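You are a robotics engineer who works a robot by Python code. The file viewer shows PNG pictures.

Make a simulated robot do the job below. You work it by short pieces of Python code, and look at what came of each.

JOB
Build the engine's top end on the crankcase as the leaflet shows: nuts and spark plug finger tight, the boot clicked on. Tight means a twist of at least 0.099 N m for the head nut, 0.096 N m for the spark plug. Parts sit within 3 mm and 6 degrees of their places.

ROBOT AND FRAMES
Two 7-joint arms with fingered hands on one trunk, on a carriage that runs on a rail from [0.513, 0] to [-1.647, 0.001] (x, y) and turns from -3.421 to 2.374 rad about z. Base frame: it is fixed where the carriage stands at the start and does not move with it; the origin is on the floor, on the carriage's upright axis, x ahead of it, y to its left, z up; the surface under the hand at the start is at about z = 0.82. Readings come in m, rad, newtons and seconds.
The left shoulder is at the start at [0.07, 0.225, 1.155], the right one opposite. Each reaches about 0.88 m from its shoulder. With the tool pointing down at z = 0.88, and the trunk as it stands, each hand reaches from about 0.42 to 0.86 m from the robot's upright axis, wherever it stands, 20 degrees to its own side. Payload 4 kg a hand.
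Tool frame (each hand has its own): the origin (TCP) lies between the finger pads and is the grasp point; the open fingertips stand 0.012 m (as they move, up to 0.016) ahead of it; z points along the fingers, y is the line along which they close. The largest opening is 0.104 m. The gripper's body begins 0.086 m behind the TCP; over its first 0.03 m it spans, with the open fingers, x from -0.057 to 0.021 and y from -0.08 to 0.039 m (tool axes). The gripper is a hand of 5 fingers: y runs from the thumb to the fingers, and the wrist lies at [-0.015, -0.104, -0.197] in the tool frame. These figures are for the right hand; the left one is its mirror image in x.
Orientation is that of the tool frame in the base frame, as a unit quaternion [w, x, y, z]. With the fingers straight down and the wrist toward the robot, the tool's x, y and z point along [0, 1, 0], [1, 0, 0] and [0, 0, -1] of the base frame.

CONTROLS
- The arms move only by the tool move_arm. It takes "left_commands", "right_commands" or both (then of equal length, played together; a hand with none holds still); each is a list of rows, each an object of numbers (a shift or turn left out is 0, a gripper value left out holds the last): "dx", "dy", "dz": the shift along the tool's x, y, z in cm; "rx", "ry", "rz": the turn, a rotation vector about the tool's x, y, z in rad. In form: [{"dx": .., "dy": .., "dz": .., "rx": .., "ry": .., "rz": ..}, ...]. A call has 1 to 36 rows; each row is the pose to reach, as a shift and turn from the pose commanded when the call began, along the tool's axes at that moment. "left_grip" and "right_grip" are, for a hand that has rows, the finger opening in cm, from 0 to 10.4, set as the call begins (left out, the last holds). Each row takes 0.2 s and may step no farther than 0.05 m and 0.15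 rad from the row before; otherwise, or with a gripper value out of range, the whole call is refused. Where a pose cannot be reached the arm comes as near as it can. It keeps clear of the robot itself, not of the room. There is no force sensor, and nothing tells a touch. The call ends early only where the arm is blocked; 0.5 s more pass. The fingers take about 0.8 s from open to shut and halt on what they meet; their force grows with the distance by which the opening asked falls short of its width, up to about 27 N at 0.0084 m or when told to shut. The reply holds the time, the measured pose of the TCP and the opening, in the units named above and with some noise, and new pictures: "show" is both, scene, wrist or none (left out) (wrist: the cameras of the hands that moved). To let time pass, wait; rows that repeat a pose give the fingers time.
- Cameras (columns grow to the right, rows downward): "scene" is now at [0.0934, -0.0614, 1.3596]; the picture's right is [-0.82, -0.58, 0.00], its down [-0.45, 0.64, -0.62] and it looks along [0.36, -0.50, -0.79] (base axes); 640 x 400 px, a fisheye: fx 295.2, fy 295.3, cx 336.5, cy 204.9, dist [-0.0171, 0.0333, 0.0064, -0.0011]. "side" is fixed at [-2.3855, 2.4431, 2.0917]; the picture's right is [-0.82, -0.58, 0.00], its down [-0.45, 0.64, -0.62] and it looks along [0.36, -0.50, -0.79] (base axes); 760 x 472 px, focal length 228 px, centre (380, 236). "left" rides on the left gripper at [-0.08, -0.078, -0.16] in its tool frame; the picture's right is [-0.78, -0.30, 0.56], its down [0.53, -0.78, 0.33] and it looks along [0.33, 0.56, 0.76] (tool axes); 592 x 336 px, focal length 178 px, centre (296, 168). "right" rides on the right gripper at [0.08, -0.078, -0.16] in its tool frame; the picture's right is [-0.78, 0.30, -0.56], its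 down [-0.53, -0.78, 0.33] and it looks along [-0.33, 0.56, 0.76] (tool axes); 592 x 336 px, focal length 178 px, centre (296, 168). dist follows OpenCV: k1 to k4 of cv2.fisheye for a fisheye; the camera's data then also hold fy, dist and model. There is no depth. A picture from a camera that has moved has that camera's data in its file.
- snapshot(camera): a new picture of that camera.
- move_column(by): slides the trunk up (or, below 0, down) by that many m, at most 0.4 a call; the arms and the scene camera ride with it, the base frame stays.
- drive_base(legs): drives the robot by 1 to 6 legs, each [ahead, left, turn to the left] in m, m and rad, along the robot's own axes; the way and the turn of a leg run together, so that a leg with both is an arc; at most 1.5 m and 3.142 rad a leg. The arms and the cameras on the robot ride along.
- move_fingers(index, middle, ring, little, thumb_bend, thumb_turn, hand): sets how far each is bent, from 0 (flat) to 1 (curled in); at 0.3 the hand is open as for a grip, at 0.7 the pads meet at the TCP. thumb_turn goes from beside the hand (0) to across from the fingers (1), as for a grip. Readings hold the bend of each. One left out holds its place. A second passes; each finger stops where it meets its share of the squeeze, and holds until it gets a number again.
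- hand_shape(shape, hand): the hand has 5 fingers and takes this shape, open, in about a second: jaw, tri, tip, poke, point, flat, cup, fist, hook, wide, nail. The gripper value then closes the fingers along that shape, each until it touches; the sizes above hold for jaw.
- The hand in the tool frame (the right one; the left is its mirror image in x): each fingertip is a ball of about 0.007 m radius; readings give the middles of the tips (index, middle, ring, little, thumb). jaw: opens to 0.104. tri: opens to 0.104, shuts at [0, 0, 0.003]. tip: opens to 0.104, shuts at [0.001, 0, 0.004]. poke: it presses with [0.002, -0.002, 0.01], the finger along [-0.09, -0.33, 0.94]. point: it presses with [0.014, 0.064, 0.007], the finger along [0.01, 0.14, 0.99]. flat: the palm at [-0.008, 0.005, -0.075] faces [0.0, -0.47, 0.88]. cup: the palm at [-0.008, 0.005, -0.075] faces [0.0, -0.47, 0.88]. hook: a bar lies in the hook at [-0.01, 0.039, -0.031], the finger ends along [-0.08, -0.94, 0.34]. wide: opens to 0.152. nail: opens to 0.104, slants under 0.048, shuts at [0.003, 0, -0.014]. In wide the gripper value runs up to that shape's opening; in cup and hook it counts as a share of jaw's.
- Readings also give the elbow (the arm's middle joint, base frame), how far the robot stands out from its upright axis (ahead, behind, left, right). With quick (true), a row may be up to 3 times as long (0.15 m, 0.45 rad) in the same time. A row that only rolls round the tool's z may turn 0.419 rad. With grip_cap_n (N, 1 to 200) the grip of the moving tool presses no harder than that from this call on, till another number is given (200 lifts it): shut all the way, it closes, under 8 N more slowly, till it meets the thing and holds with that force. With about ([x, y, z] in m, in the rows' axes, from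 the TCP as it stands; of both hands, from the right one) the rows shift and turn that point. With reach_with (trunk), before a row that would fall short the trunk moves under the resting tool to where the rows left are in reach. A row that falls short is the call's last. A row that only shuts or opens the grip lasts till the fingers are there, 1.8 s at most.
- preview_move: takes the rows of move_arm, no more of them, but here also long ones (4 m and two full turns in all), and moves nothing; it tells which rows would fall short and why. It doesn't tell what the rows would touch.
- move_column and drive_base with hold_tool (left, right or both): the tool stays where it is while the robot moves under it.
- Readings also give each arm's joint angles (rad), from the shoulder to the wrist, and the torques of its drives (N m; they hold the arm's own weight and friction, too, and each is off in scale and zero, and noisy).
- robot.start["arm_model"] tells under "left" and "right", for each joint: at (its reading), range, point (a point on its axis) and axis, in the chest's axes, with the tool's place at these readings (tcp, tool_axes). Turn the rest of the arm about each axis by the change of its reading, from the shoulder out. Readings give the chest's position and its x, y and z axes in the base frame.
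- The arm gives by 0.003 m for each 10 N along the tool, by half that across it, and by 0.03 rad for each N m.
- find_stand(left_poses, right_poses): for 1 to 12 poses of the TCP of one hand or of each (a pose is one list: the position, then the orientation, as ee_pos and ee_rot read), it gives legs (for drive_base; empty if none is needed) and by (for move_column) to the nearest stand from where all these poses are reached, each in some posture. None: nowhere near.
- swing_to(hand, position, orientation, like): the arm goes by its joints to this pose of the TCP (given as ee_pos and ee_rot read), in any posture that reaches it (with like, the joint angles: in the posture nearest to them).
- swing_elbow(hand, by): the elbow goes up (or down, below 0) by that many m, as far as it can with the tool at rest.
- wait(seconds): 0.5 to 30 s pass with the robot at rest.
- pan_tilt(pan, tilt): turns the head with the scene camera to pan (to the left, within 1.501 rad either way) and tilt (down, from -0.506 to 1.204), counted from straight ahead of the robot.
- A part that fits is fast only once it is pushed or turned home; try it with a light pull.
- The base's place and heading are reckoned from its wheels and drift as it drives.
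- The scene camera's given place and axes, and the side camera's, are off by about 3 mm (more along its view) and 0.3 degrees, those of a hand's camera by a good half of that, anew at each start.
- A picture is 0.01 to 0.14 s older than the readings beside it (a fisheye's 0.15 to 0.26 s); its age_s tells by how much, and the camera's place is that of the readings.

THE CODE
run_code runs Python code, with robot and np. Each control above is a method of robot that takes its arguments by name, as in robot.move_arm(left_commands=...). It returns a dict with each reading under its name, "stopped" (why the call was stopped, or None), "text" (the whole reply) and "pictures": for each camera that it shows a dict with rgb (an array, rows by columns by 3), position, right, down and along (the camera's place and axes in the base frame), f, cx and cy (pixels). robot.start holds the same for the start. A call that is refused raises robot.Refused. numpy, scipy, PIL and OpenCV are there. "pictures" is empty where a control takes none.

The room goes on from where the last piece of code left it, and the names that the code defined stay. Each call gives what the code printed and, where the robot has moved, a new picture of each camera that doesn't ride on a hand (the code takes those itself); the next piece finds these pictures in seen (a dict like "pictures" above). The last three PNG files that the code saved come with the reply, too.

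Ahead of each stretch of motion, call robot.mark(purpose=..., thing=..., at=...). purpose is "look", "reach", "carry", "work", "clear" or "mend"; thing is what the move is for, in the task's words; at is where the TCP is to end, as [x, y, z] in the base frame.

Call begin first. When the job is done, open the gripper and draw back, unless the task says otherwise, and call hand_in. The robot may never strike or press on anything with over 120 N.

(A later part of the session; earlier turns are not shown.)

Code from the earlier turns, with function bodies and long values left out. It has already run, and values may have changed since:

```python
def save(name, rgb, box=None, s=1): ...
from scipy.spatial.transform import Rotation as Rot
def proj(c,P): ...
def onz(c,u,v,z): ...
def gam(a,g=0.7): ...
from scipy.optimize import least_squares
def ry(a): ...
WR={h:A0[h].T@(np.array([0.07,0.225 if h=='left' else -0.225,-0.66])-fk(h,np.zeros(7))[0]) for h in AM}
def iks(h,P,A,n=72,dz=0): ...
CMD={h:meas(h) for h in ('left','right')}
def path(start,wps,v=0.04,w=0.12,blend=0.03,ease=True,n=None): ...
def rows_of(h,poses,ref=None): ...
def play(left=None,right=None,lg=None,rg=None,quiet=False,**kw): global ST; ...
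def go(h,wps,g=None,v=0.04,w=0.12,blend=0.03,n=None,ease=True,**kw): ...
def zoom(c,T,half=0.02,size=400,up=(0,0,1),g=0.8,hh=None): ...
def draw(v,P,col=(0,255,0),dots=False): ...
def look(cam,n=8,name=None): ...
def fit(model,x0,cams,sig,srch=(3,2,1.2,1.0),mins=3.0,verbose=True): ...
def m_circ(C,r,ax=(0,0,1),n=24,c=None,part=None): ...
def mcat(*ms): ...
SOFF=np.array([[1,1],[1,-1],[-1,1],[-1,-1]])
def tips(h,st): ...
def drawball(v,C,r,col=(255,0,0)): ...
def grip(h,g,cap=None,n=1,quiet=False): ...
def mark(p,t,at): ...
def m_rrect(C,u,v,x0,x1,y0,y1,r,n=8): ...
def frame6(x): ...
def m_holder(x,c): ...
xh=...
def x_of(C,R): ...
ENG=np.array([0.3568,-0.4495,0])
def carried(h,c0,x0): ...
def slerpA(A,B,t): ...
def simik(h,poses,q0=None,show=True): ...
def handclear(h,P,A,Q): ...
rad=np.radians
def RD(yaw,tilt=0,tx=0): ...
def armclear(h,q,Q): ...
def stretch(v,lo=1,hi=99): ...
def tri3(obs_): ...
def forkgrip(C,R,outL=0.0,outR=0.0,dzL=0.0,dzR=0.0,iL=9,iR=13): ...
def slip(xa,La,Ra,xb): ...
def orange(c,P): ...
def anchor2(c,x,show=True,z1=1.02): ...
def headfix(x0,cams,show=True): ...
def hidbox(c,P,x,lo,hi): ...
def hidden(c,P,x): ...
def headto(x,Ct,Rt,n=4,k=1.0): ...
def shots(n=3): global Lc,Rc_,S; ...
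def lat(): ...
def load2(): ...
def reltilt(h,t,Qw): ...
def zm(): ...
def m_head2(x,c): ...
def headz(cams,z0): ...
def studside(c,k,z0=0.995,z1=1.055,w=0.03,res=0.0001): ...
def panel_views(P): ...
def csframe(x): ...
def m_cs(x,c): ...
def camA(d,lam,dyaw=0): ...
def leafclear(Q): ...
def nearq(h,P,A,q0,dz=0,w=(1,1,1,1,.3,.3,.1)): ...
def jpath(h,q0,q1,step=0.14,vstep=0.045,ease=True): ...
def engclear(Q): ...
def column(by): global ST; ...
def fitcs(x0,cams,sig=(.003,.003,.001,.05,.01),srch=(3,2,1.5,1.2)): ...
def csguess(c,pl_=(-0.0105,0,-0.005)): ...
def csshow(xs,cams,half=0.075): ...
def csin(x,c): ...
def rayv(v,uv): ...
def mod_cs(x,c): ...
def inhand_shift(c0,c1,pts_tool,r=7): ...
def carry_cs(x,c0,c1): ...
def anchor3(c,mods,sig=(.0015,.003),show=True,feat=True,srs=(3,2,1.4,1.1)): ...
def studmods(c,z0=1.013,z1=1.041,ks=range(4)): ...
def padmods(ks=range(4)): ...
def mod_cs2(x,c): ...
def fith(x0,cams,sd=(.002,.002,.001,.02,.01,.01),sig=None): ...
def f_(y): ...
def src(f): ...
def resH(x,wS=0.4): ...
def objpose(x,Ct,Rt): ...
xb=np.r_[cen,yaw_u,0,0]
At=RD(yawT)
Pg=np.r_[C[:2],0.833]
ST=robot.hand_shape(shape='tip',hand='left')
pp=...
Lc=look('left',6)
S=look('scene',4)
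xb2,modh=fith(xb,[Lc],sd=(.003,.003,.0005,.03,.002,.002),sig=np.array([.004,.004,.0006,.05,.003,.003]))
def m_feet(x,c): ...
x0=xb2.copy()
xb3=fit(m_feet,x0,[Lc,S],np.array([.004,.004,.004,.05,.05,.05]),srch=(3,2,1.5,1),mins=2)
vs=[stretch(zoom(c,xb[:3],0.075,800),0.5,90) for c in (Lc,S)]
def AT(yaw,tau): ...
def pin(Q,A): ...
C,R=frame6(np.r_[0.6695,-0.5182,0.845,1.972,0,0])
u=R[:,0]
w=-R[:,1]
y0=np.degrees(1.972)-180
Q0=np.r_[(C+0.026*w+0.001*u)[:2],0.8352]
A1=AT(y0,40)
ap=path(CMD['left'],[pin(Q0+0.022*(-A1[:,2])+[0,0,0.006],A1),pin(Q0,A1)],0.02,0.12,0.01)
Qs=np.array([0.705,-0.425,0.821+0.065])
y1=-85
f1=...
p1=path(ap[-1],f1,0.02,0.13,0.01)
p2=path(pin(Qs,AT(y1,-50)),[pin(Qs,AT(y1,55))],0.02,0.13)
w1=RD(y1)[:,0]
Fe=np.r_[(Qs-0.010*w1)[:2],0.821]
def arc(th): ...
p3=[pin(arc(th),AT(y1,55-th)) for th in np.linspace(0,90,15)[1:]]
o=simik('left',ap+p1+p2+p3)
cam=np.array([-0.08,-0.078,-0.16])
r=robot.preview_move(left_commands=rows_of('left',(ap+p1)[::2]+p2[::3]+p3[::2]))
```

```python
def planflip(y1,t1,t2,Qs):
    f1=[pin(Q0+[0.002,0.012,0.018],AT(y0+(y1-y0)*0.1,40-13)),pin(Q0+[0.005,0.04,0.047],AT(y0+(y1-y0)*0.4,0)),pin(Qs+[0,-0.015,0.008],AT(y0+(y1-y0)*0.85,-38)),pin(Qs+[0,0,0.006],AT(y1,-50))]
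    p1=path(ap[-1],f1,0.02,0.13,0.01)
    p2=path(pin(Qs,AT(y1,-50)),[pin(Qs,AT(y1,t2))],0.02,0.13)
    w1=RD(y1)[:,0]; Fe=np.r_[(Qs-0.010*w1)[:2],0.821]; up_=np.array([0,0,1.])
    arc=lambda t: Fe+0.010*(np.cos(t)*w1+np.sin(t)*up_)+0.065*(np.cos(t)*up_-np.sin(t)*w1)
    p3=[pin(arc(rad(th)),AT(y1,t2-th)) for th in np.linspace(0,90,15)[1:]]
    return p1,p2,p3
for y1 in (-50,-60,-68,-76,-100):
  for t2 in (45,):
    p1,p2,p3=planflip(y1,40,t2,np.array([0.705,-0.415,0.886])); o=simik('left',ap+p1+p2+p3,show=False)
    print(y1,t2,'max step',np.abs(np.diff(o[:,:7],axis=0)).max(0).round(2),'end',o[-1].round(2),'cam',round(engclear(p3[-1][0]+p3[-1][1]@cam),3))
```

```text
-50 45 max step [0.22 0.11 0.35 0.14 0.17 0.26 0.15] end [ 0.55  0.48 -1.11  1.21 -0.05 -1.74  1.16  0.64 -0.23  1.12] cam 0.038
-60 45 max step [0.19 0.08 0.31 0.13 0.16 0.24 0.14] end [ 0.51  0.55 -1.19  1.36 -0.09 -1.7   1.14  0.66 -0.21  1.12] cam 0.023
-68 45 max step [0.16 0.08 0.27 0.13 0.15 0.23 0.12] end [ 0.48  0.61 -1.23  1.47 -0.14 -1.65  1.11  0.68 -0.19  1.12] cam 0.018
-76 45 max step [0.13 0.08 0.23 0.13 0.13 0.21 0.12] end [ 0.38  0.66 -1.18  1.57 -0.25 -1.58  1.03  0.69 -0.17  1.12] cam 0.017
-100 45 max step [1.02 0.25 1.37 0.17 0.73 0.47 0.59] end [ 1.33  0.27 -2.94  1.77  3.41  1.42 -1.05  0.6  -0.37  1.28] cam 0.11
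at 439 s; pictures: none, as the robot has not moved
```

```python
mark('mend','cam holder',pin(Q0,A1)[0])
r=play(left=ap,lg=9.5); Lc=look('left',6); S=look('scene',3)
xb4=fit(m_feet,xb3,[Lc],np.array([.003,.003,.002,.03,.01,.01]),srch=(3,2,1.5,1),mins=2); print(xb4)
C,R=frame6(xb4); print(((tips('left',ST)-C)@R*1000).round(1))
vs=[stretch(zoom(c,Q0,0.075,700),0.5,92) for c in (Lc,S)]
for v in vs:
    draw(v,m_feet(xb4,None)[0],dots=True)
    for t in tips('left',ST)[[0,4]]: drawball(v,t,0.007)
save('a.png',np.hstack([v['rgb'] for v in vs]))
```

```text
t 441.7 stopped: None
  left [ 0.6954 -0.5063  0.8364] err [ 0.3 -0.1 -1.5] [-0.2  0.1 -0.1] gap 0.0942 F [-0.4 -1.8 -1.3] q [0.6, 1.06, -1.48, 1.17, 0.81, 0.26, 1.42]
  fit [('L466', 132, 0.26)]
[ 0.6665 -0.5178  0.8431  1.9803 -0.0026 -0.0188]
[[-55.7 -27.1 -10.6]
 [  1.8 -68.3  22.3]
 [  5.2 -86.2  17.9]
 [  6.7 -98.9  15.3]
 [ 53.7 -29.6  -9.4]]
at 442 s; pictures: scene, side, a.png
```

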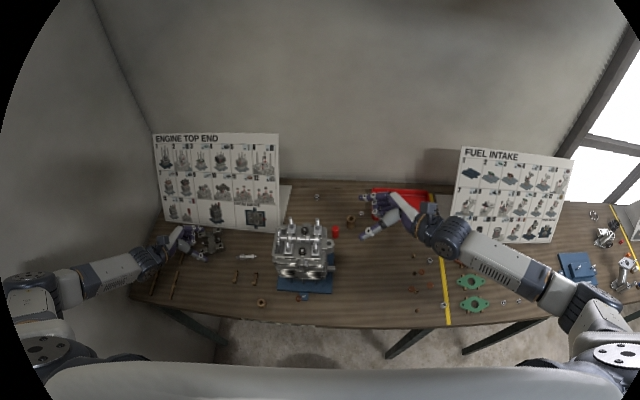

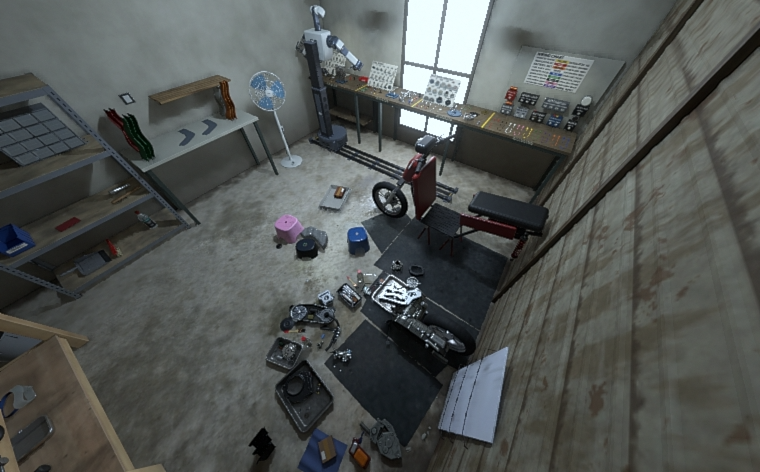

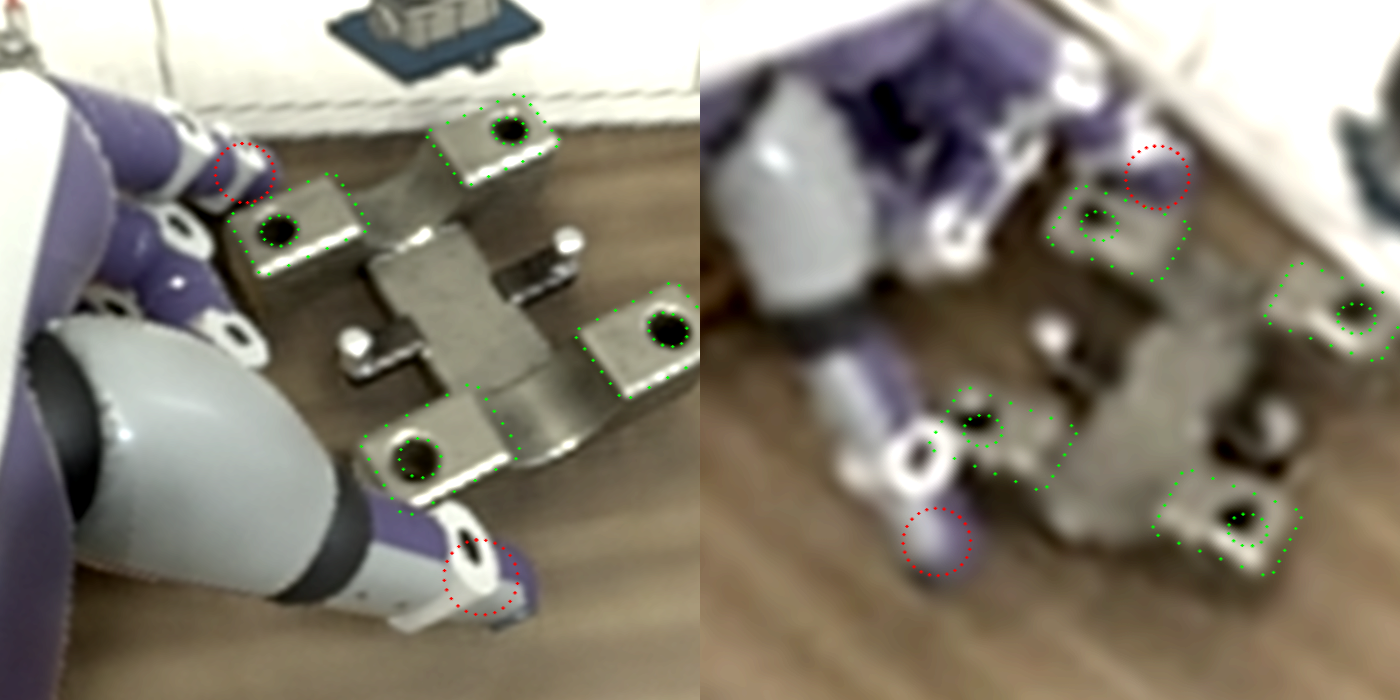

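```python
P0,Ac=CMD['left']; 
r=play(left=[(P0-0.003*w,Ac)],quiet=True)
r=grip('left',0,cap=7,n=1); Lp=look('left',4)
dq=CMD['left'][0]-pin(Q0,A1)[0]
y1=y0; Qs=np.array([0.713,-0.40,0.886])
p1,p2,p3=planflip(y1,40,50,Qs); p1=[(P_+dq*max(0,1-i/10),A_) for i,(P_,A_) in enumerate(p1)]
r=play(left=p1[:5]); Lc=look('left',4); S=look('scene',3); print(ST['left_fingertips'])
xa=carried('left',Lp,xb4); print(xa)
vs=[stretch(zoom(c,xa[:3],0.075,700),0.5,92) for c in (Lc,S)]
for v in vs:
    draw(v,m_feet(xa,None)[0],dots=True)
    for t in tips('left',ST)[[0,4]]: drawball(v,t,0.007)
save('a.png',np.hstack([v['rgb'] for v in vs]))
```

```text
t 443.8 stopped: None
  left [ 0.6929 -0.5084  0.8373] err [ 0.5 -1.  -0.6] [-0.2  0.2 -0.2] gap 0.0729 F [-0.1 -0.5 -1.2] q [0.6, 1.06, -1.48, 1.17, 0.81, 0.26, 1.41]
   tips [[0.0001, 0.0414, 0.0035], [0.0077, -0.004, -0.0525], [0.0254, -0.0068, -0.0613], [0.0364, -0.0079, -0.0672], [0.0, -0.0462, 0.0038]]
t 445.4 stopped: None
  left [ 0.6965 -0.4781  0.8768] err [ 0.6 -1.3  0.7] [ 0.2 -0.  -0.2] gap 0.0734 F [-0.4 -1.6 -0.6] q [0.2, 1.1, -0.77, 1.66, 0.4, -0.66, 1.26]
[[0.0001, 0.0414, 0.0035], [0.0085, -0.0024, -0.0592], [0.0256, -0.0035, -0.066], [0.0372, -0.0052, -0.07], [0.0, -0.0462, 0.0038]]
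[ 0.6718 -0.4878  0.8683  1.9769  0.2122 -0.5248]
at 445 s; pictures: scene, side, a.png
```

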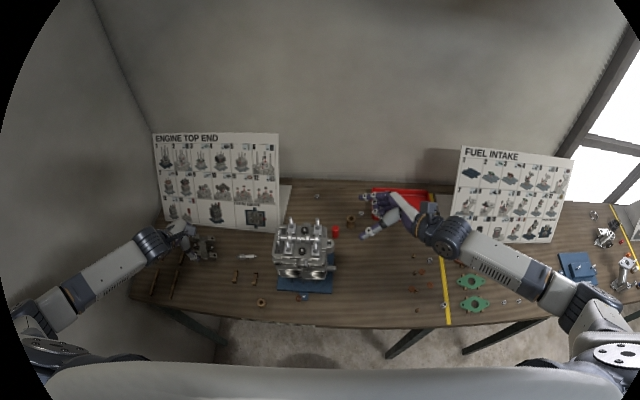

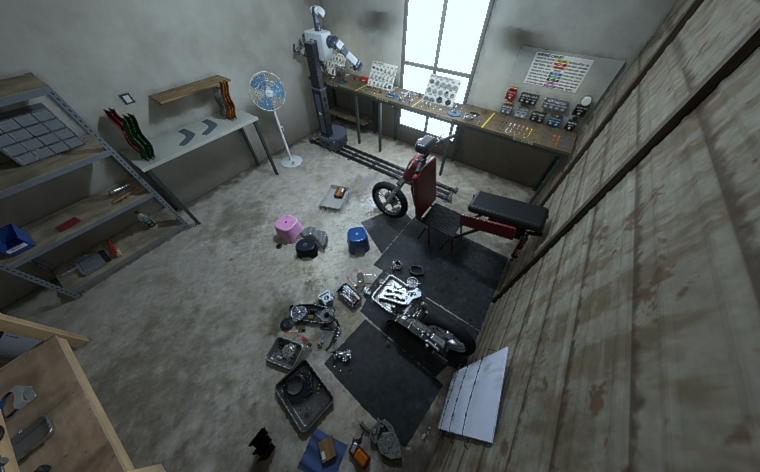

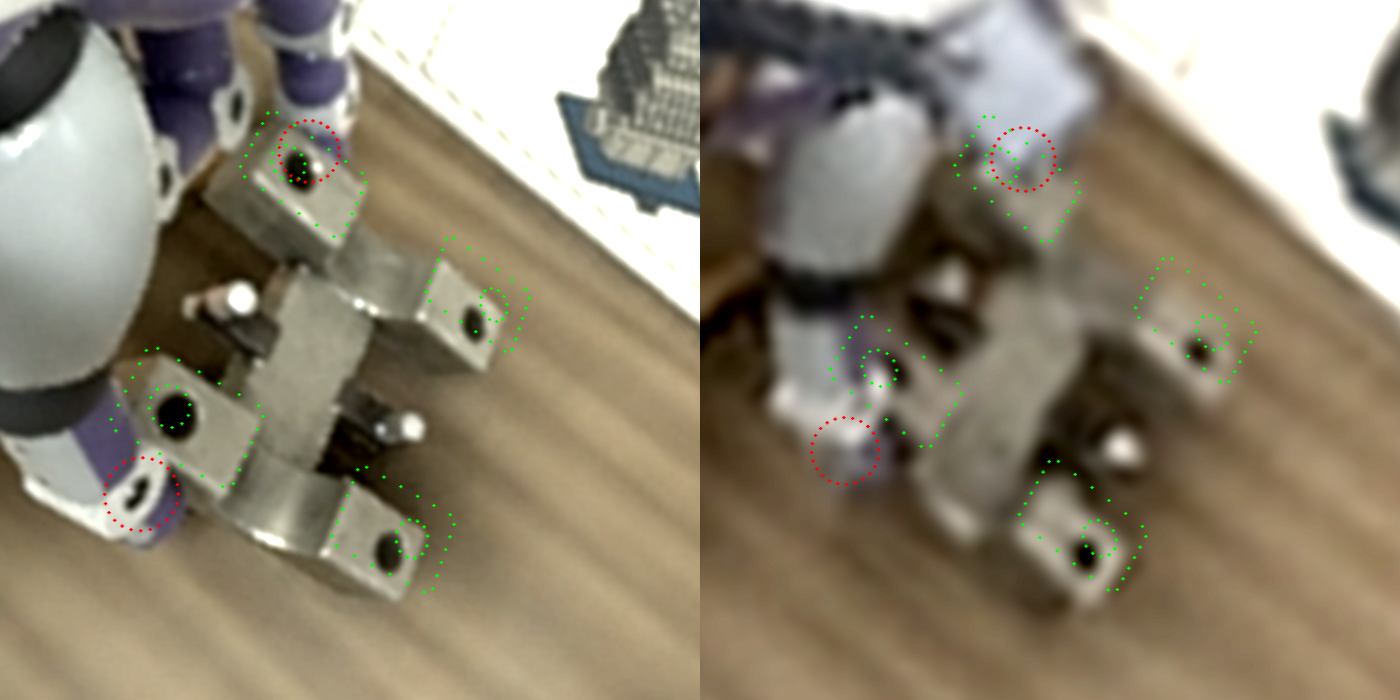

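```python
def pnp(obs,x0,wS=0.4):
    def f(x):
        C,R=frame6(x); return np.r_[np.concatenate([(proj(v,C+R@np.array(p))-uv)*wt for v,p,uv,wt in obs]),(x-x0)/[.02,.02,.02,.3,.5,.5]]
    s=least_squares(f,x0,x_scale=[.001]*3+[.01]*3); print('  res',s.fun[:-6].round(1)); return s.x
a,b=vs
xa2=pnp([(a,(-.03,-.03,0),(298,168),1),(a,(.03,-.03,0),(176,416),1),(a,(-.03,.03,0),(472,323),1),(a,(.03,.03,0),(388,552),1),(b,(-.03,.03,0),(500,351),.3),(b,(.03,.03,0),(385,555),.3)],xa)
xa3=fit(m_feet,xa2,[Lc],np.array([.003,.003,.003,.03,.05,.05]),srch=(2,1.5,1),mins=2); print(xa2,xa3)
C,R=frame6(xa3); print(((tips('left',ST)-C)@R*1000).round(1)[[0,4]], np.degrees(np.arccos(R[2,2])), [(C+R@np.array([a_,0.039,-0.02])).round(4) for a_ in (-.039,.039)])
C,R=frame6(fit(m_feet,xb4,[Lp],np.array([.003,.003,.003,.03,.05,.05]),srch=(2,1.5,1),mins=2)); print(((tips('left',Lp['st'])-C)@R*1000).round(1)[[0,4]])
```

```text
res [ 0.2  0.1 -0.2 -0.   0.7 -0.4  1.  -0.3 -2.7  1.  -2.5  0.7]
  fit [('L469', 141, 0.24)]
[ 0.6708 -0.4852  0.8669  1.9673  0.2913 -0.6971] [ 0.6716 -0.4859  0.8639  1.9606  0.279  -0.692 ]
[[-43.7 -25.3 -11. ]
 [ 43.9 -24.8 -10.1]] 42.750560290676006 [array([ 0.6724, -0.5279,  0.823 ]), array([ 0.6429, -0.4557,  0.8226])]
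  fit [('L468', 127, 0.27)]
[[-43.2 -24.7 -10.6]
 [ 44.3 -25.8  -9.4]]
at 445 s; pictures: none, as the robot has not moved
```

```python
Lq=Lc
pp=path(CMD['left'],[pin([0.706,-0.44,0.893],AT(y0,-15)),pin([0.712,-0.405,0.892],AT(y0,-38))],0.018,0.12,0.01)
r=play(left=pp); Lc=look('left',4); S=look('scene',3); print(ST['left_fingertips'])
xa=carried('left',Lq,xa3); print(xa)
def hang(xa,th):
    # turn the holder about the pinch axis
    C,R=frame6(xa); Q=tips('left',ST)[[0,4]].mean(0); M=Rot.from_rotvec(R[:,0]*th).as_matrix(); return x_of(Q+M@(C-Q),M@R)
vs=[stretch(zoom(c,xa[:3],0.075,700),0.5,92) for c in (Lc,S)]
for v in vs:
    draw(v,m_feet(xa,None)[0],dots=True)
    for t in tips('left',ST)[[0,4]]: drawball(v,t,0.007)
save('a.png',np.hstack([v['rgb'] for v in vs])); print(frame6(xa)[1])
```

```text
t 447.3 stopped: None
  left [ 0.7103 -0.4065  0.8943] err [ 0.3 -0.7 -0.5] [-0.1  0.3 -0.3] gap 0.0734 F [-0.2  0.4  1.8] q [0.29, 0.93, -0.96, 1.82, -0.06, -1.57, 1.07]
[[-0.0007, 0.0419, 0.0042], [0.0085, -0.0024, -0.0592], [0.0256, -0.0035, -0.066], [0.0372, -0.0052, -0.07], [0.0, -0.0462, 0.0038]]
[ 0.7019 -0.4088  0.8672  1.9517  0.5832 -1.4441]
[[-0.3745 -0.0135 -0.9271]
 [ 0.9272 -0.0023 -0.3745]
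 [ 0.003  -0.9999  0.0134]]
at 447 s; pictures: scene, side, a.png
```

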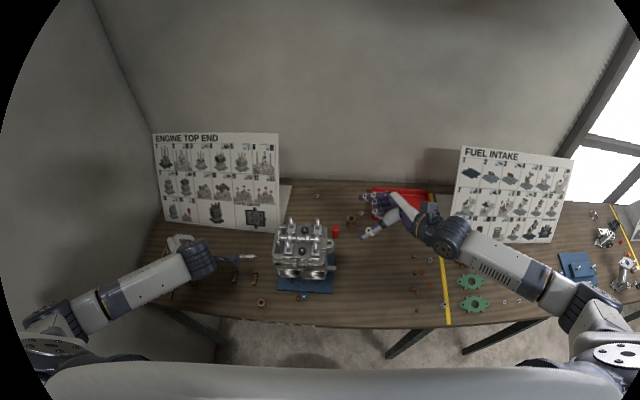

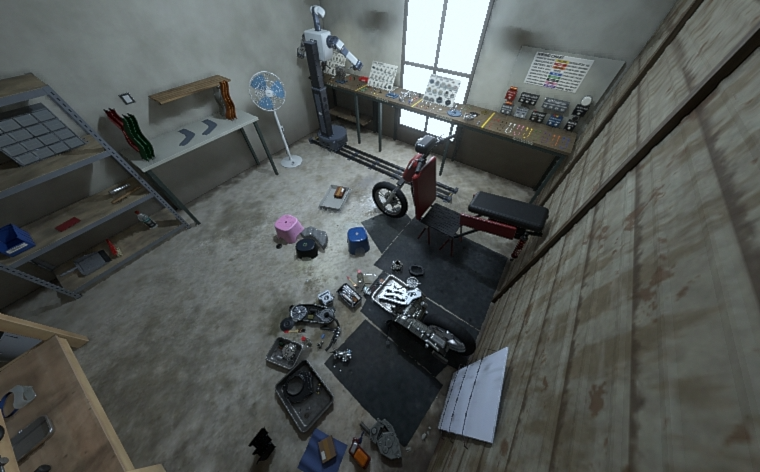

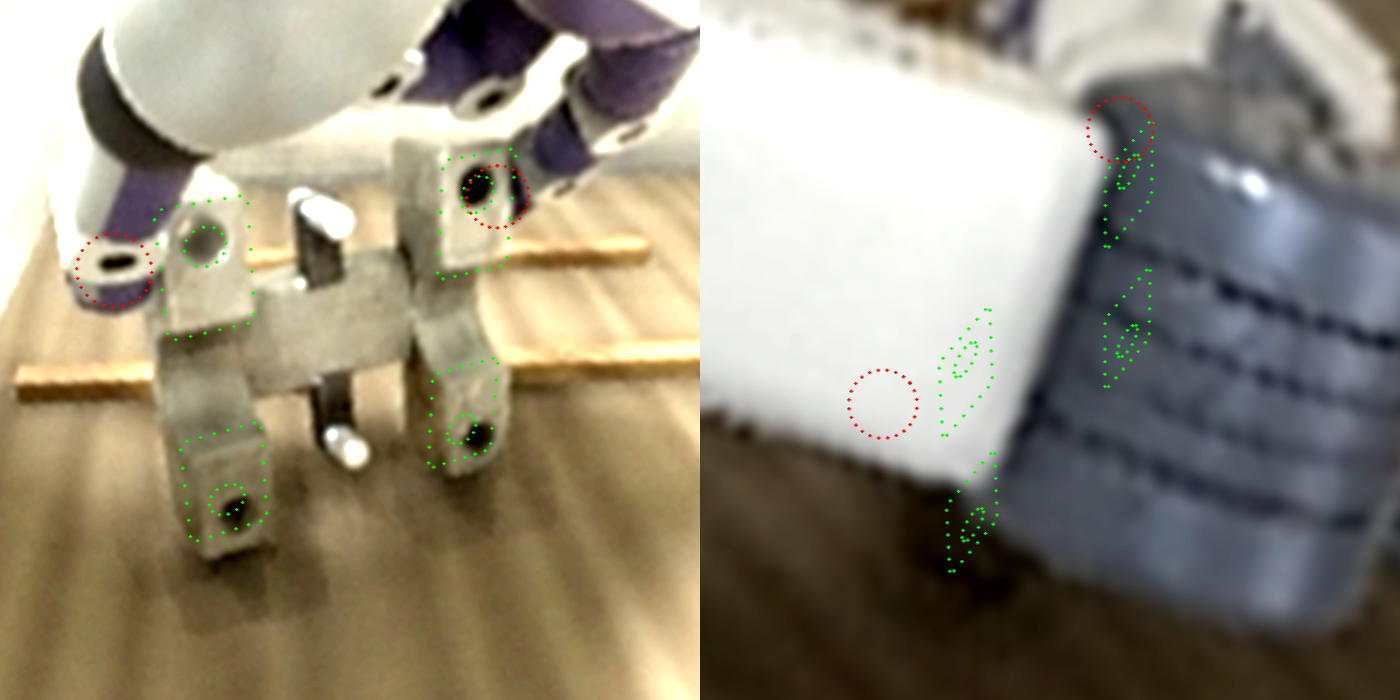

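```python
a=vs[0]
xa2=pnp([(a,(-.03,-.03,0),(477,187),1),(a,(.03,-.03,0),(204,241),1),(a,(-.03,.03,0),(477,436),1),(a,(.03,.03,0),(234,513),1)],xa)
xa5=fit(m_feet,xa2,[Lc],np.array([.003,.003,.003,.03,.05,.05]),srch=(2,1.5,1),mins=2)
for x_ in (xa2,xa5):
    C,R=frame6(x_); print(((tips('left',ST)-C)@R*1000).round(1)[[0,4]], np.degrees(np.arccos(R[2,2])), [(C+R@np.array([a_,0.039,z_])).round(4) for a_ in (-.039,.039) for z_ in (0,-0.02)])
```

```text
res [ 0.8 -0.2 -1.  -0.2 -1.3  0.6  1.5 -0.3]
  fit [('L471', 115, 0.24)]
[[-43.8 -22.5 -12.9]
 [ 44.3 -23.2 -13.2]] 83.61494779073533 [array([ 0.7083, -0.4474,  0.8309]), array([ 0.7266, -0.4397,  0.8286]), array([ 0.6781, -0.3755,  0.831 ]), array([ 0.6965, -0.3678,  0.8288])]
[[-43.  -23.  -10.9]
 [ 45.1 -23.4 -11.9]] 81.45066006328777 [array([ 0.7082, -0.4482,  0.8308]), array([ 0.7264, -0.4404,  0.8279]), array([ 0.6775, -0.3764,  0.8314]), array([ 0.6957, -0.3686,  0.8284])]
at 447 s; pictures: none, as the robot has not moved
```

```python
Qn=tips('left',ST)[[0,4]].mean(0); Qc=CMD['left'][0]+CMD['left'][1]@np.array([0,0,0.0035]); off=Qc-Qn; print(Qn,off)
up_=np.array([0,0,1.]); E2=np.r_[(Qn-0.0195*w)[:2],0.821]+off
def arc2(a,r=0.0613): return E2+r*(np.cos(rad(a))*up_-np.sin(rad(a))*w)
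ps=[pin(Qc+[0,0,-0.005],AT(y0,-38)),pin(Qc+[0,0,-0.009]-0.002*w,AT(y0,-38))]+[pin(arc2(a),AT(y0,-38)) for a in (-9,0,10,20,30)]
Lq=Lc; r=play(left=ps); Lc=look('left',4); print(ST['left_fingertips'])
xa=hang(carried('left',Lq,xa5),rad(-48))
vs=[stretch(zoom(c,xa[:3],0.075,700),0.5,92) for c in (Lc,)]
for v in vs:
    draw(v,m_feet(xa,None)[0],dots=True)
    for t in tips('left',ST)[[0,4]]: drawball(v,t,0.007)
save('a.png',np.hstack([v['rgb'] for v in vs])); print(frame6(xa)[1])
```

```text
[ 0.7115 -0.4037  0.8909] [ 0.0005 -0.0013  0.0011]
t 449.2 stopped: None
  left [ 0.6628 -0.426   0.8805] err [-1.  -0.6  2.6] [-0.1  0.1 -0.2] gap 0.0733 F [ 0.2  1.1 -5.2] q [0.35, 0.79, -1.02, 1.75, -0.11, -1.63, 1.06]
[[0.0, 0.0431, 0.0038], [0.0085, -0.0024, -0.0592], [0.0256, -0.0035, -0.066], [0.0372, -0.0052, -0.07], [0.001, -0.0461, 0.0028]]
[[-0.3925  0.582  -0.7122]
 [ 0.9198  0.2523 -0.3006]
 [ 0.0047 -0.773  -0.6344]]
at 449 s; pictures: scene, side, a.png
```

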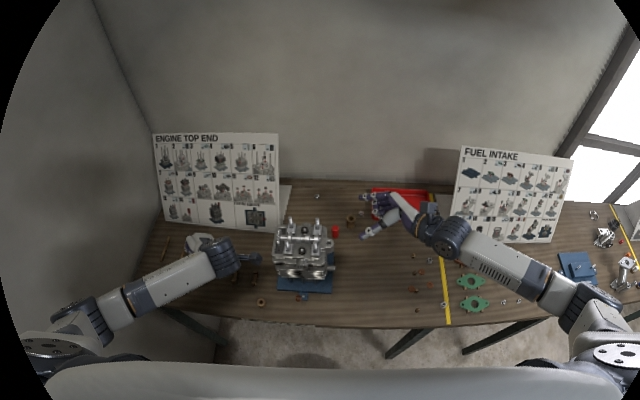

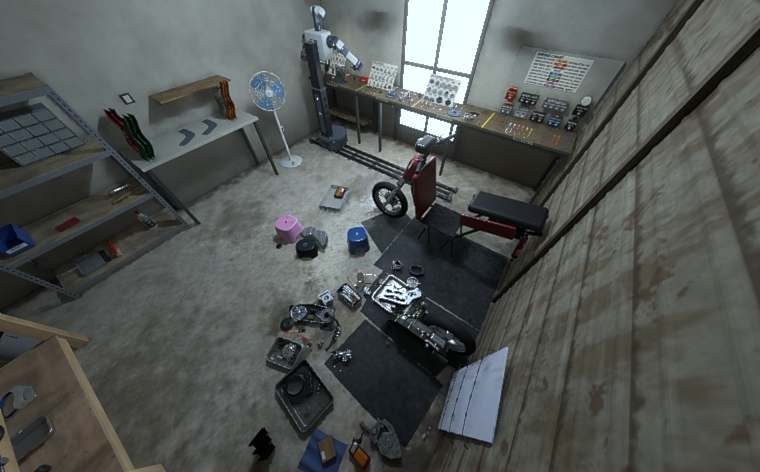

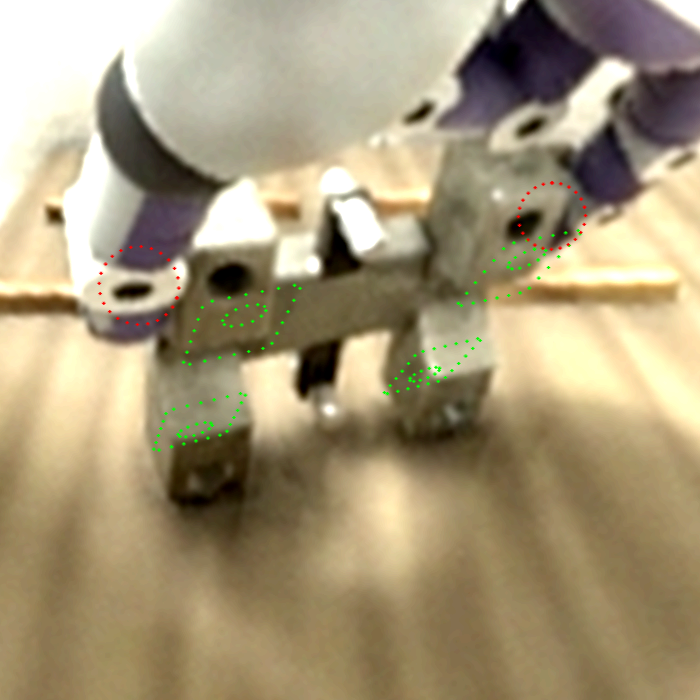

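```python
a=vs[0]
xa2=pnp([(a,(-.03,-.03,0),(524,224),1),(a,(.03,-.03,0),(229,278),1),(a,(-.03,.03,0),(452,410),0.6),(a,(.03,.03,0),(210,478),0.6)],hang(xa,rad(18)))
xa6=fit(m_feet,xa2,[Lc],np.array([.003,.003,.003,.03,.05,.05]),srch=(2,1.5,1),mins=2)
for x_ in (xa2,xa6):
    C,R=frame6(x_); print(((tips('left',ST)-C)@R*1000).round(1)[[0,4]], np.degrees(np.arccos(R[2,2])), [(C+R@np.array([a_,0.039,z_])).round(4) for a_ in (-.039,.039) for z_ in (0,-0.02)])
```

```text
res [-0.1 -0.8  0.2  0.6  0.   1.5 -0.3 -1.2]
  fit [('L473', 124, 0.25)]
[[-46.7 -19.3 -10.5]
 [ 42.5 -20.6 -11.1]] 111.78079957485971 [array([ 0.6896, -0.4532,  0.8194]), array([ 0.7068, -0.446 ,  0.8269]), array([ 0.6595, -0.3813,  0.8194]), array([ 0.6766, -0.3741,  0.8268])]
[[-46.9 -21.4  -9.8]
 [ 42.3 -21.2 -11.5]] 110.48507059218048 [array([ 0.6892, -0.4522,  0.8176]), array([ 0.7064, -0.4448,  0.8246]), array([ 0.6577, -0.3809,  0.8184]), array([ 0.6749, -0.3734,  0.8254])]
at 449 s; pictures: none, as the robot has not moved
```

```python
Qn=tips('left',ST)[[0,4]].mean(0); Qc=CMD['left'][0]+CMD['left'][1]@np.array([0,0,0.0035]); print(Qn,Qc)
E2=np.r_[(Qc+0.0115*w)[:2],0.8205]
angs=[17,26,36,46,56,65,72,77,79]; taus=np.linspace(-37,-20,len(angs))
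ps=[pin(arc2(a,0.059)+w*0.004*(a/79)**2,AT(y0,t)) for a,t in zip(angs,taus)]; print(ps[0][0]-CMD['left'][0],ps[-1][0])
Lq=Lc; r=play(left=ps); Lc=look('left',4); S=look('scene',3); print(ST['left_fingertips'])
Qn=tips('left',ST)[[0,4]].mean(0)
xu=np.r_[(Qn+0.021*w)[:2],0.8416,rad(y0+180),0,0]
xu,modh=fith(xu,[Lc],sd=(.003,.003,.001,.03,.01,.01),sig=np.array([.004,.004,.002,.05,.03,.03])); print(xu)
vs=[stretch(zoom(c,xu[:3],0.075,700),0.5,92) for c in (Lc,S)]
for v in vs:
    draw(v,modh(xu,None)[0],dots=True)
    for t in tips('left',ST)[[0,4]]: drawball(v,t,0.007)
save('a.png',np.hstack([v['rgb'] for v in vs])); C,R=frame6(xu); print(((tips('left',ST)-C)@R*1000).round(1)[[0,4]])
```

```text
[ 0.6644 -0.4237  0.8782] [ 0.6658 -0.4246  0.8752]
[-0.0051 -0.0022  0.0018] [ 0.6257 -0.4416  0.835 ]
t 451.3 stopped: None
  left [ 0.6265 -0.4418  0.8356] err [ 0.8 -0.2  0.6] [-0.  -0.1 -0.3] gap 0.0721 F [-0.3 -0.2  0.6] q [0.29, 0.78, -0.96, 1.7, -0.04, -1.33, 1.23]
[[0.0, 0.0431, 0.0038], [0.0085, -0.0024, -0.0592], [0.0256, -0.0035, -0.066], [0.0372, -0.0052, -0.07], [-0.0002, -0.0457, 0.0031]]
  fit [('L474', 46, 0.29)]
[ 0.6446 -0.4303  0.8441  2.0386  0.0049  0.0293]
[[-45.4  22.9 -11.8]
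 [ 43.2  17.  -12.7]]
at 451 s; pictures: scene, side, a.png
```

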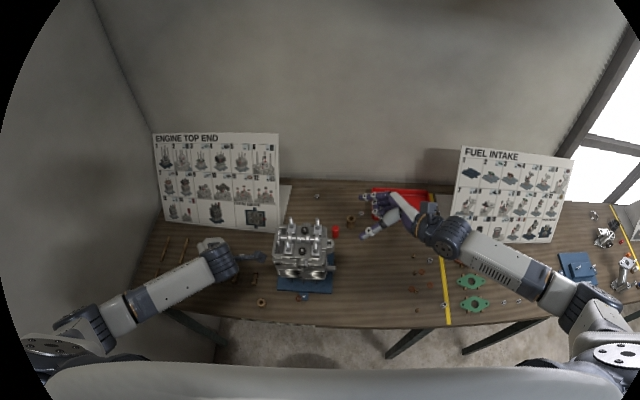

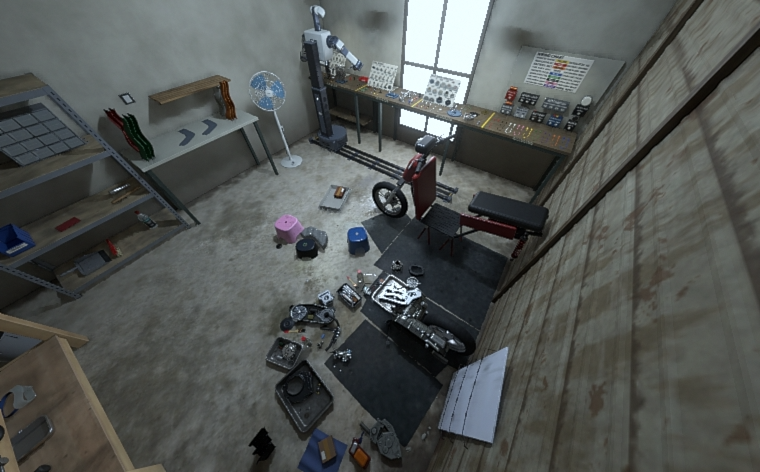

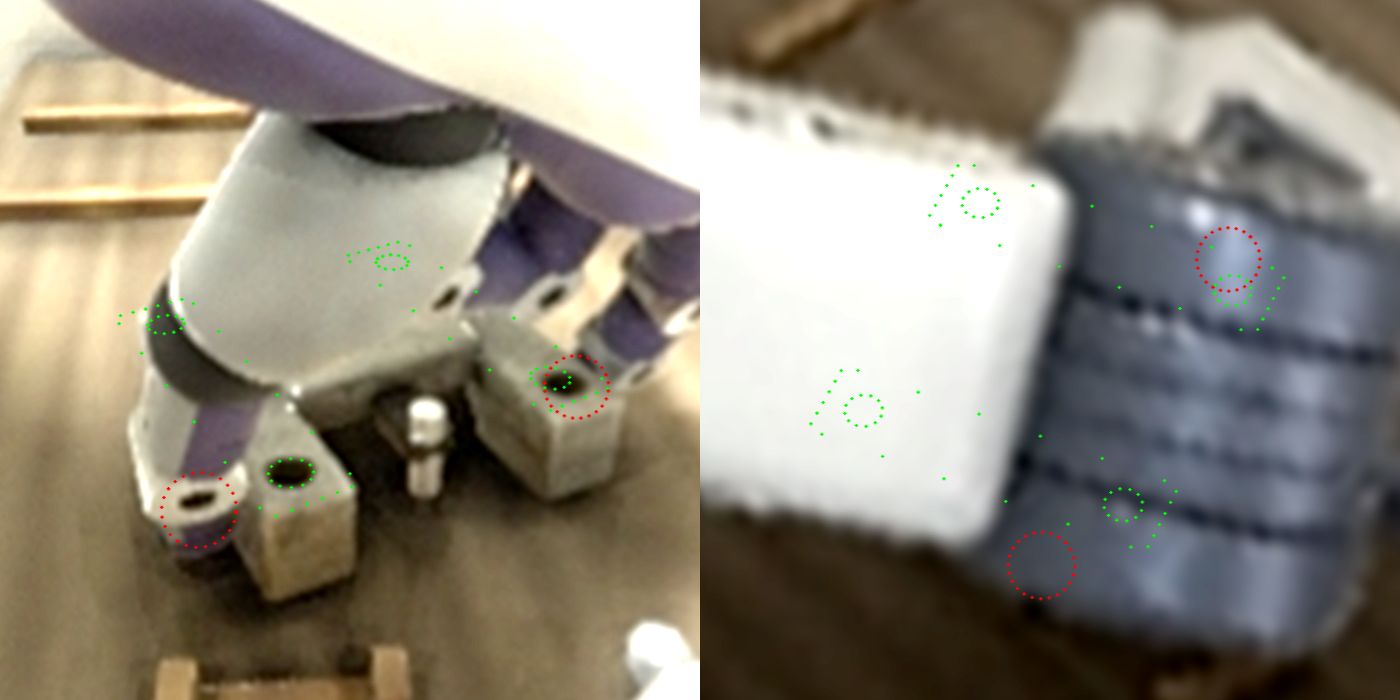

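```python
h1,h2=onz(vs[0],291,472,0.8416),onz(vs[0],565,383,0.8416); print(h1,h2,np.linalg.norm(h1-h2))
uu=(h1-h2)/np.linalg.norm(h1-h2); ww=np.array([uu[1],-uu[0],0]); Cc=(h1+h2)/2+0.03*ww; yy=np.degrees(np.arctan2(uu[1],uu[0]))-180; print(Cc,yy)
mark('reach','cam holder',[Cc[0],Cc[1],0.833])
r=grip('left',8.8,quiet=True)
Qa=np.r_[Cc[:2],0.8295]
r=go('left',[pin(Qa+[0,0,0.0005],AT(yy,0))],n=4); Lc=look('left',6); S=look('scene',3)
xu=np.r_[Cc,rad(yy+180),0,0]
xu=fit(modh,xu,[Lc],np.array([.003,.003,.0015,.03,.005,.005]),srch=(3,2,1.5,1),mins=2); print(xu)
vs=[stretch(zoom(c,xu[:3],0.075,700),0.5,92) for c in (Lc,S)]
for v in vs:
    draw(v,modh(xu,None)[0],dots=True)
    for t in tips('left',ST)[[0,4]]: drawball(v,t,0.007)
save('a.png',np.hstack([v['rgb'] for v in vs])); C,R=frame6(xu); print(((tips('left',ST)-C)@R*1000).round(1)[[0,4]])
```

```text
[ 0.6088 -0.4171  0.8416] [ 0.6329 -0.4745  0.8416] 0.06230675997526745
[ 0.6485 -0.4342  0.8416] -67.17670551417349
t 453.9 stopped: None
  left [ 0.6496 -0.4345  0.8334] err [ 1.1 -0.3 -0.1] [ 0.2 -0.1 -0.2] gap 0.0858 F [-0.1  1.2  1.8] q [0.14, 0.98, -0.83, 1.74, 0.1, -0.89, 1.39]
  fit [('L476', 38, 0.31)]
[ 0.6483 -0.4346  0.8426  1.9465  0.0005  0.0015]
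[[-51.9  -2.2 -12.8]
 [ 51.7  -0.9 -11.4]]
at 454 s; pictures: scene, side, a.png
```

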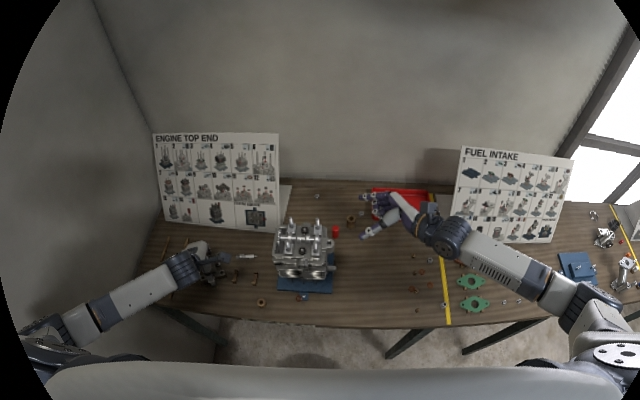

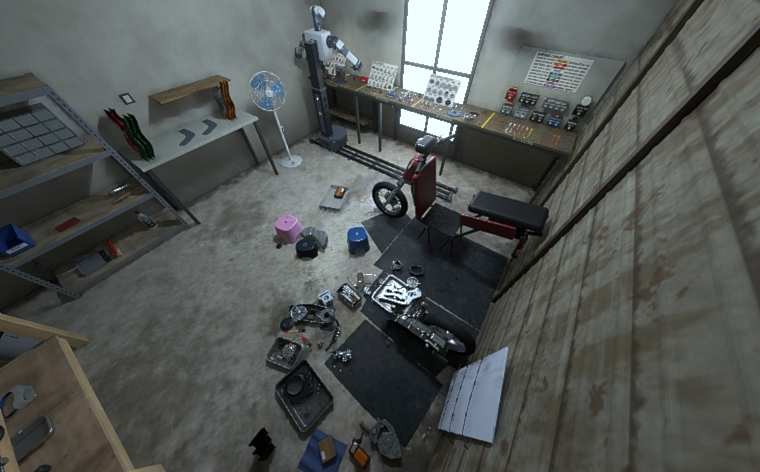

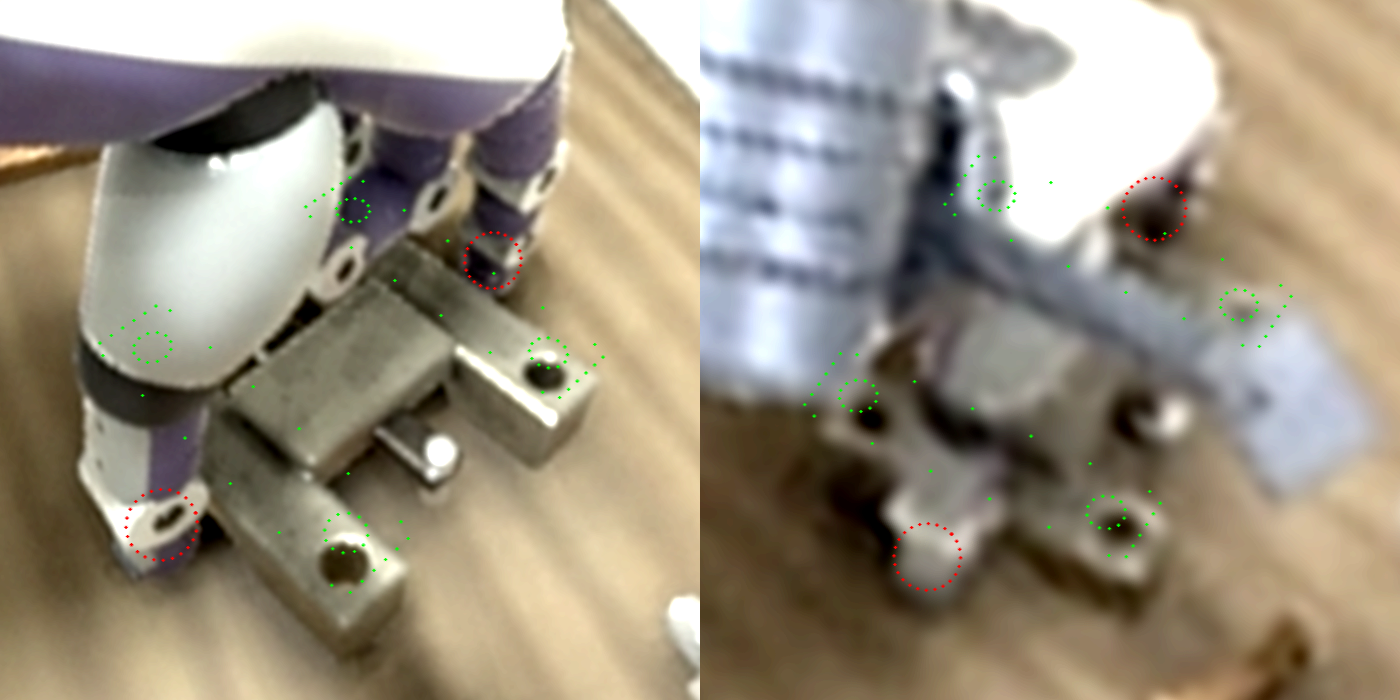

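```python
a,b=vs
print(tri3([(a,(345,566)),(b,(418,527))]))
xu2=pnp([(a,(.03,.03,0),(345,566),1),(a,(-.03,.03,0),(545,374),1),(b,(.03,.03,0),(418,527),.3),(b,(.03,-.03,0),(168,418),.3)],xu); print(xu2)
h1,h2=onz(a,345,566,0.8416),onz(a,545,374,0.8416); print(h1,h2,np.linalg.norm(h1-h2))
uu=(h1-h2)/np.linalg.norm(h1-h2); ww=np.array([uu[1],-uu[0],0]); Cc=(h1+h2)/2+0.03*ww; yy=np.degrees(np.arctan2(uu[1],uu[0]))-180; print(Cc,yy)
xu=fit(modh,np.r_[Cc,rad(yy+180),0,0],[Lc],np.array([.003,.003,.0015,.03,.005,.005]),srch=(2,1.5,1),mins=2); print(xu)
C,R=frame6(xu); print(((tips('left',ST)-C)@R*1000).round(1)[[0,4]])
v=stretch(zoom(Lc,xu[:3],0.075,700),0.5,92); draw(v,modh(xu,None)[0],dots=True); save('a.png',v['rgb'])
```

```text
(array([ 0.5999, -0.4135,  0.8525]), [array([-1.6, -2.5]), array([1.8, 1.6])])
  res [ 0.  -0.2  0.2  0.1  1.   0.9 -1.7 -0.1]
[ 0.6392 -0.4284  0.8503  1.9976  0.0936  0.0138]
[ 0.6037 -0.4153  0.8416] [ 0.6272 -0.4706  0.8416] 0.0601208356324179
[ 0.6431 -0.4312  0.8416] -66.99763479658948
  fit [('L476', 70, 0.21)]
[ 0.6433 -0.431   0.842   1.9611  0.0043 -0.0039]
[[-57.2  -4.5 -12.2]
 [ 46.4  -4.8 -11. ]]
at 454 s; pictures: a.png
```

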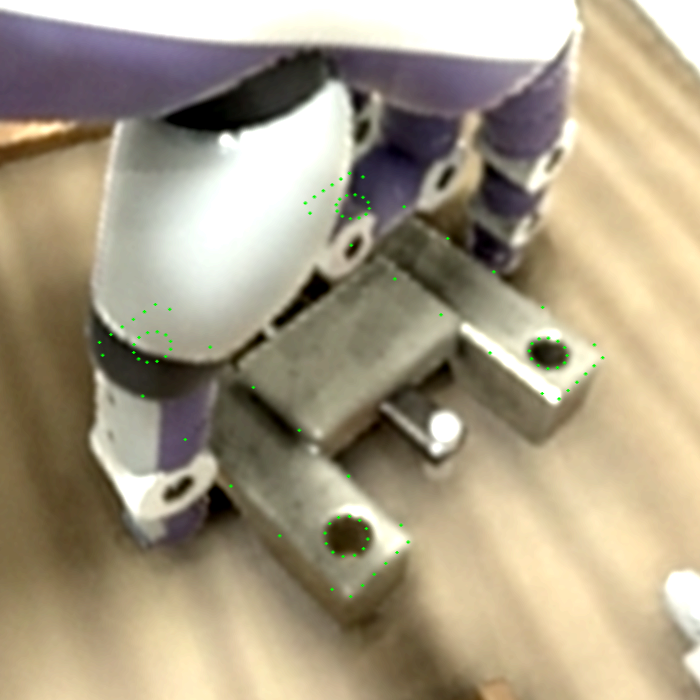

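```python
P0,Ac=CMD['left']; u,v_,n=R.T
Pn=P0+0.0046*v_+0.0045*u-[0,0,0.001]
r=play(left=[(Pn,Ac)],quiet=True)
r=grip('left',0,cap=9); Lp=look('left',4)
mark('carry','cam holder',[ENG[0],ENG[1],1.04])
r=go('left',[(Pn+[0,0,0.02],Ac)],n=3); Lc=look('left',6); S=look('scene',3); print(ST['left_fingertips'])
xp,_=fith(xu,[Lp],sd=(.002,.002,.001,.02,.02,.02),sig=np.array([.004,.004,.002,.05,.05,.05])); print(xp)
xl,_=fith(carried('left',Lp,xp),[Lc],sd=(.001,.001,.001,.02,.03,.03),sig=np.array([.002,.002,.002,.05,.1,.1])); print(xl)
vs=[stretch(zoom(c,x_[:3],0.075,700),0.5,95) for c,x_ in ((Lp,xp),(Lc,xl))]
for v,x_,c in zip(vs,(xp,xl),(Lp,Lc)):
    draw(v,modh(x_,None)[0],dots=True); C,R=frame6(x_); print(((tips('left',c['st'])-C)@R*1000).round(1)[[0,4]])
save('a.png',np.hstack([v['rgb'] for v in vs]))
```

```text
t 455.8 stopped: None
  left [ 0.643  -0.4313  0.8313] err [ 0.5  0.4 -1.2] [ 0.3 -0.2 -0.2] gap 0.0709 F [-0.  -0.4 -0.2] q [0.13, 0.97, -0.84, 1.75, 0.08, -0.91, 1.4]
   tips [[-0.0002, 0.0425, 0.0037], [0.0086, -0.0037, -0.0496], [0.0254, -0.007, -0.0579], [0.036, -0.0085, -0.064], [-0.0003, -0.044, 0.0032]]
t 456.8 stopped: None
  left [ 0.6439 -0.4305  0.852 ] err [ 1.4  1.2 -0.5] [ 0.3 -0.2 -0.2] gap 0.0696 F [ 0.1 -0.5  0.1] q [0.13, 1.01, -0.82, 1.82, 0.11, -0.94, 1.39]
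[[-0.0006, 0.0401, 0.0036], [0.0095, -0.0029, -0.0577], [0.025, -0.0062, -0.0646], [0.0369, -0.0062, -0.0701], [-0.0003, -0.044, 0.0032]]
  fit [('L478', 65, 0.19)]
[ 0.643  -0.43    0.8404  1.9548 -0.0316  0.0202]
  fit [('L479', 64, 0.26)]
[ 0.644  -0.4295  0.8597  1.9576 -0.0442  0.1157]
[[-43.4  -0.2 -13.9]
 [ 43.1   0.9 -11.3]]
[[-41.   -0.6 -11.3]
 [ 43.1  -0.2 -10.9]]
at 457 s; pictures: scene, side, a.png
```

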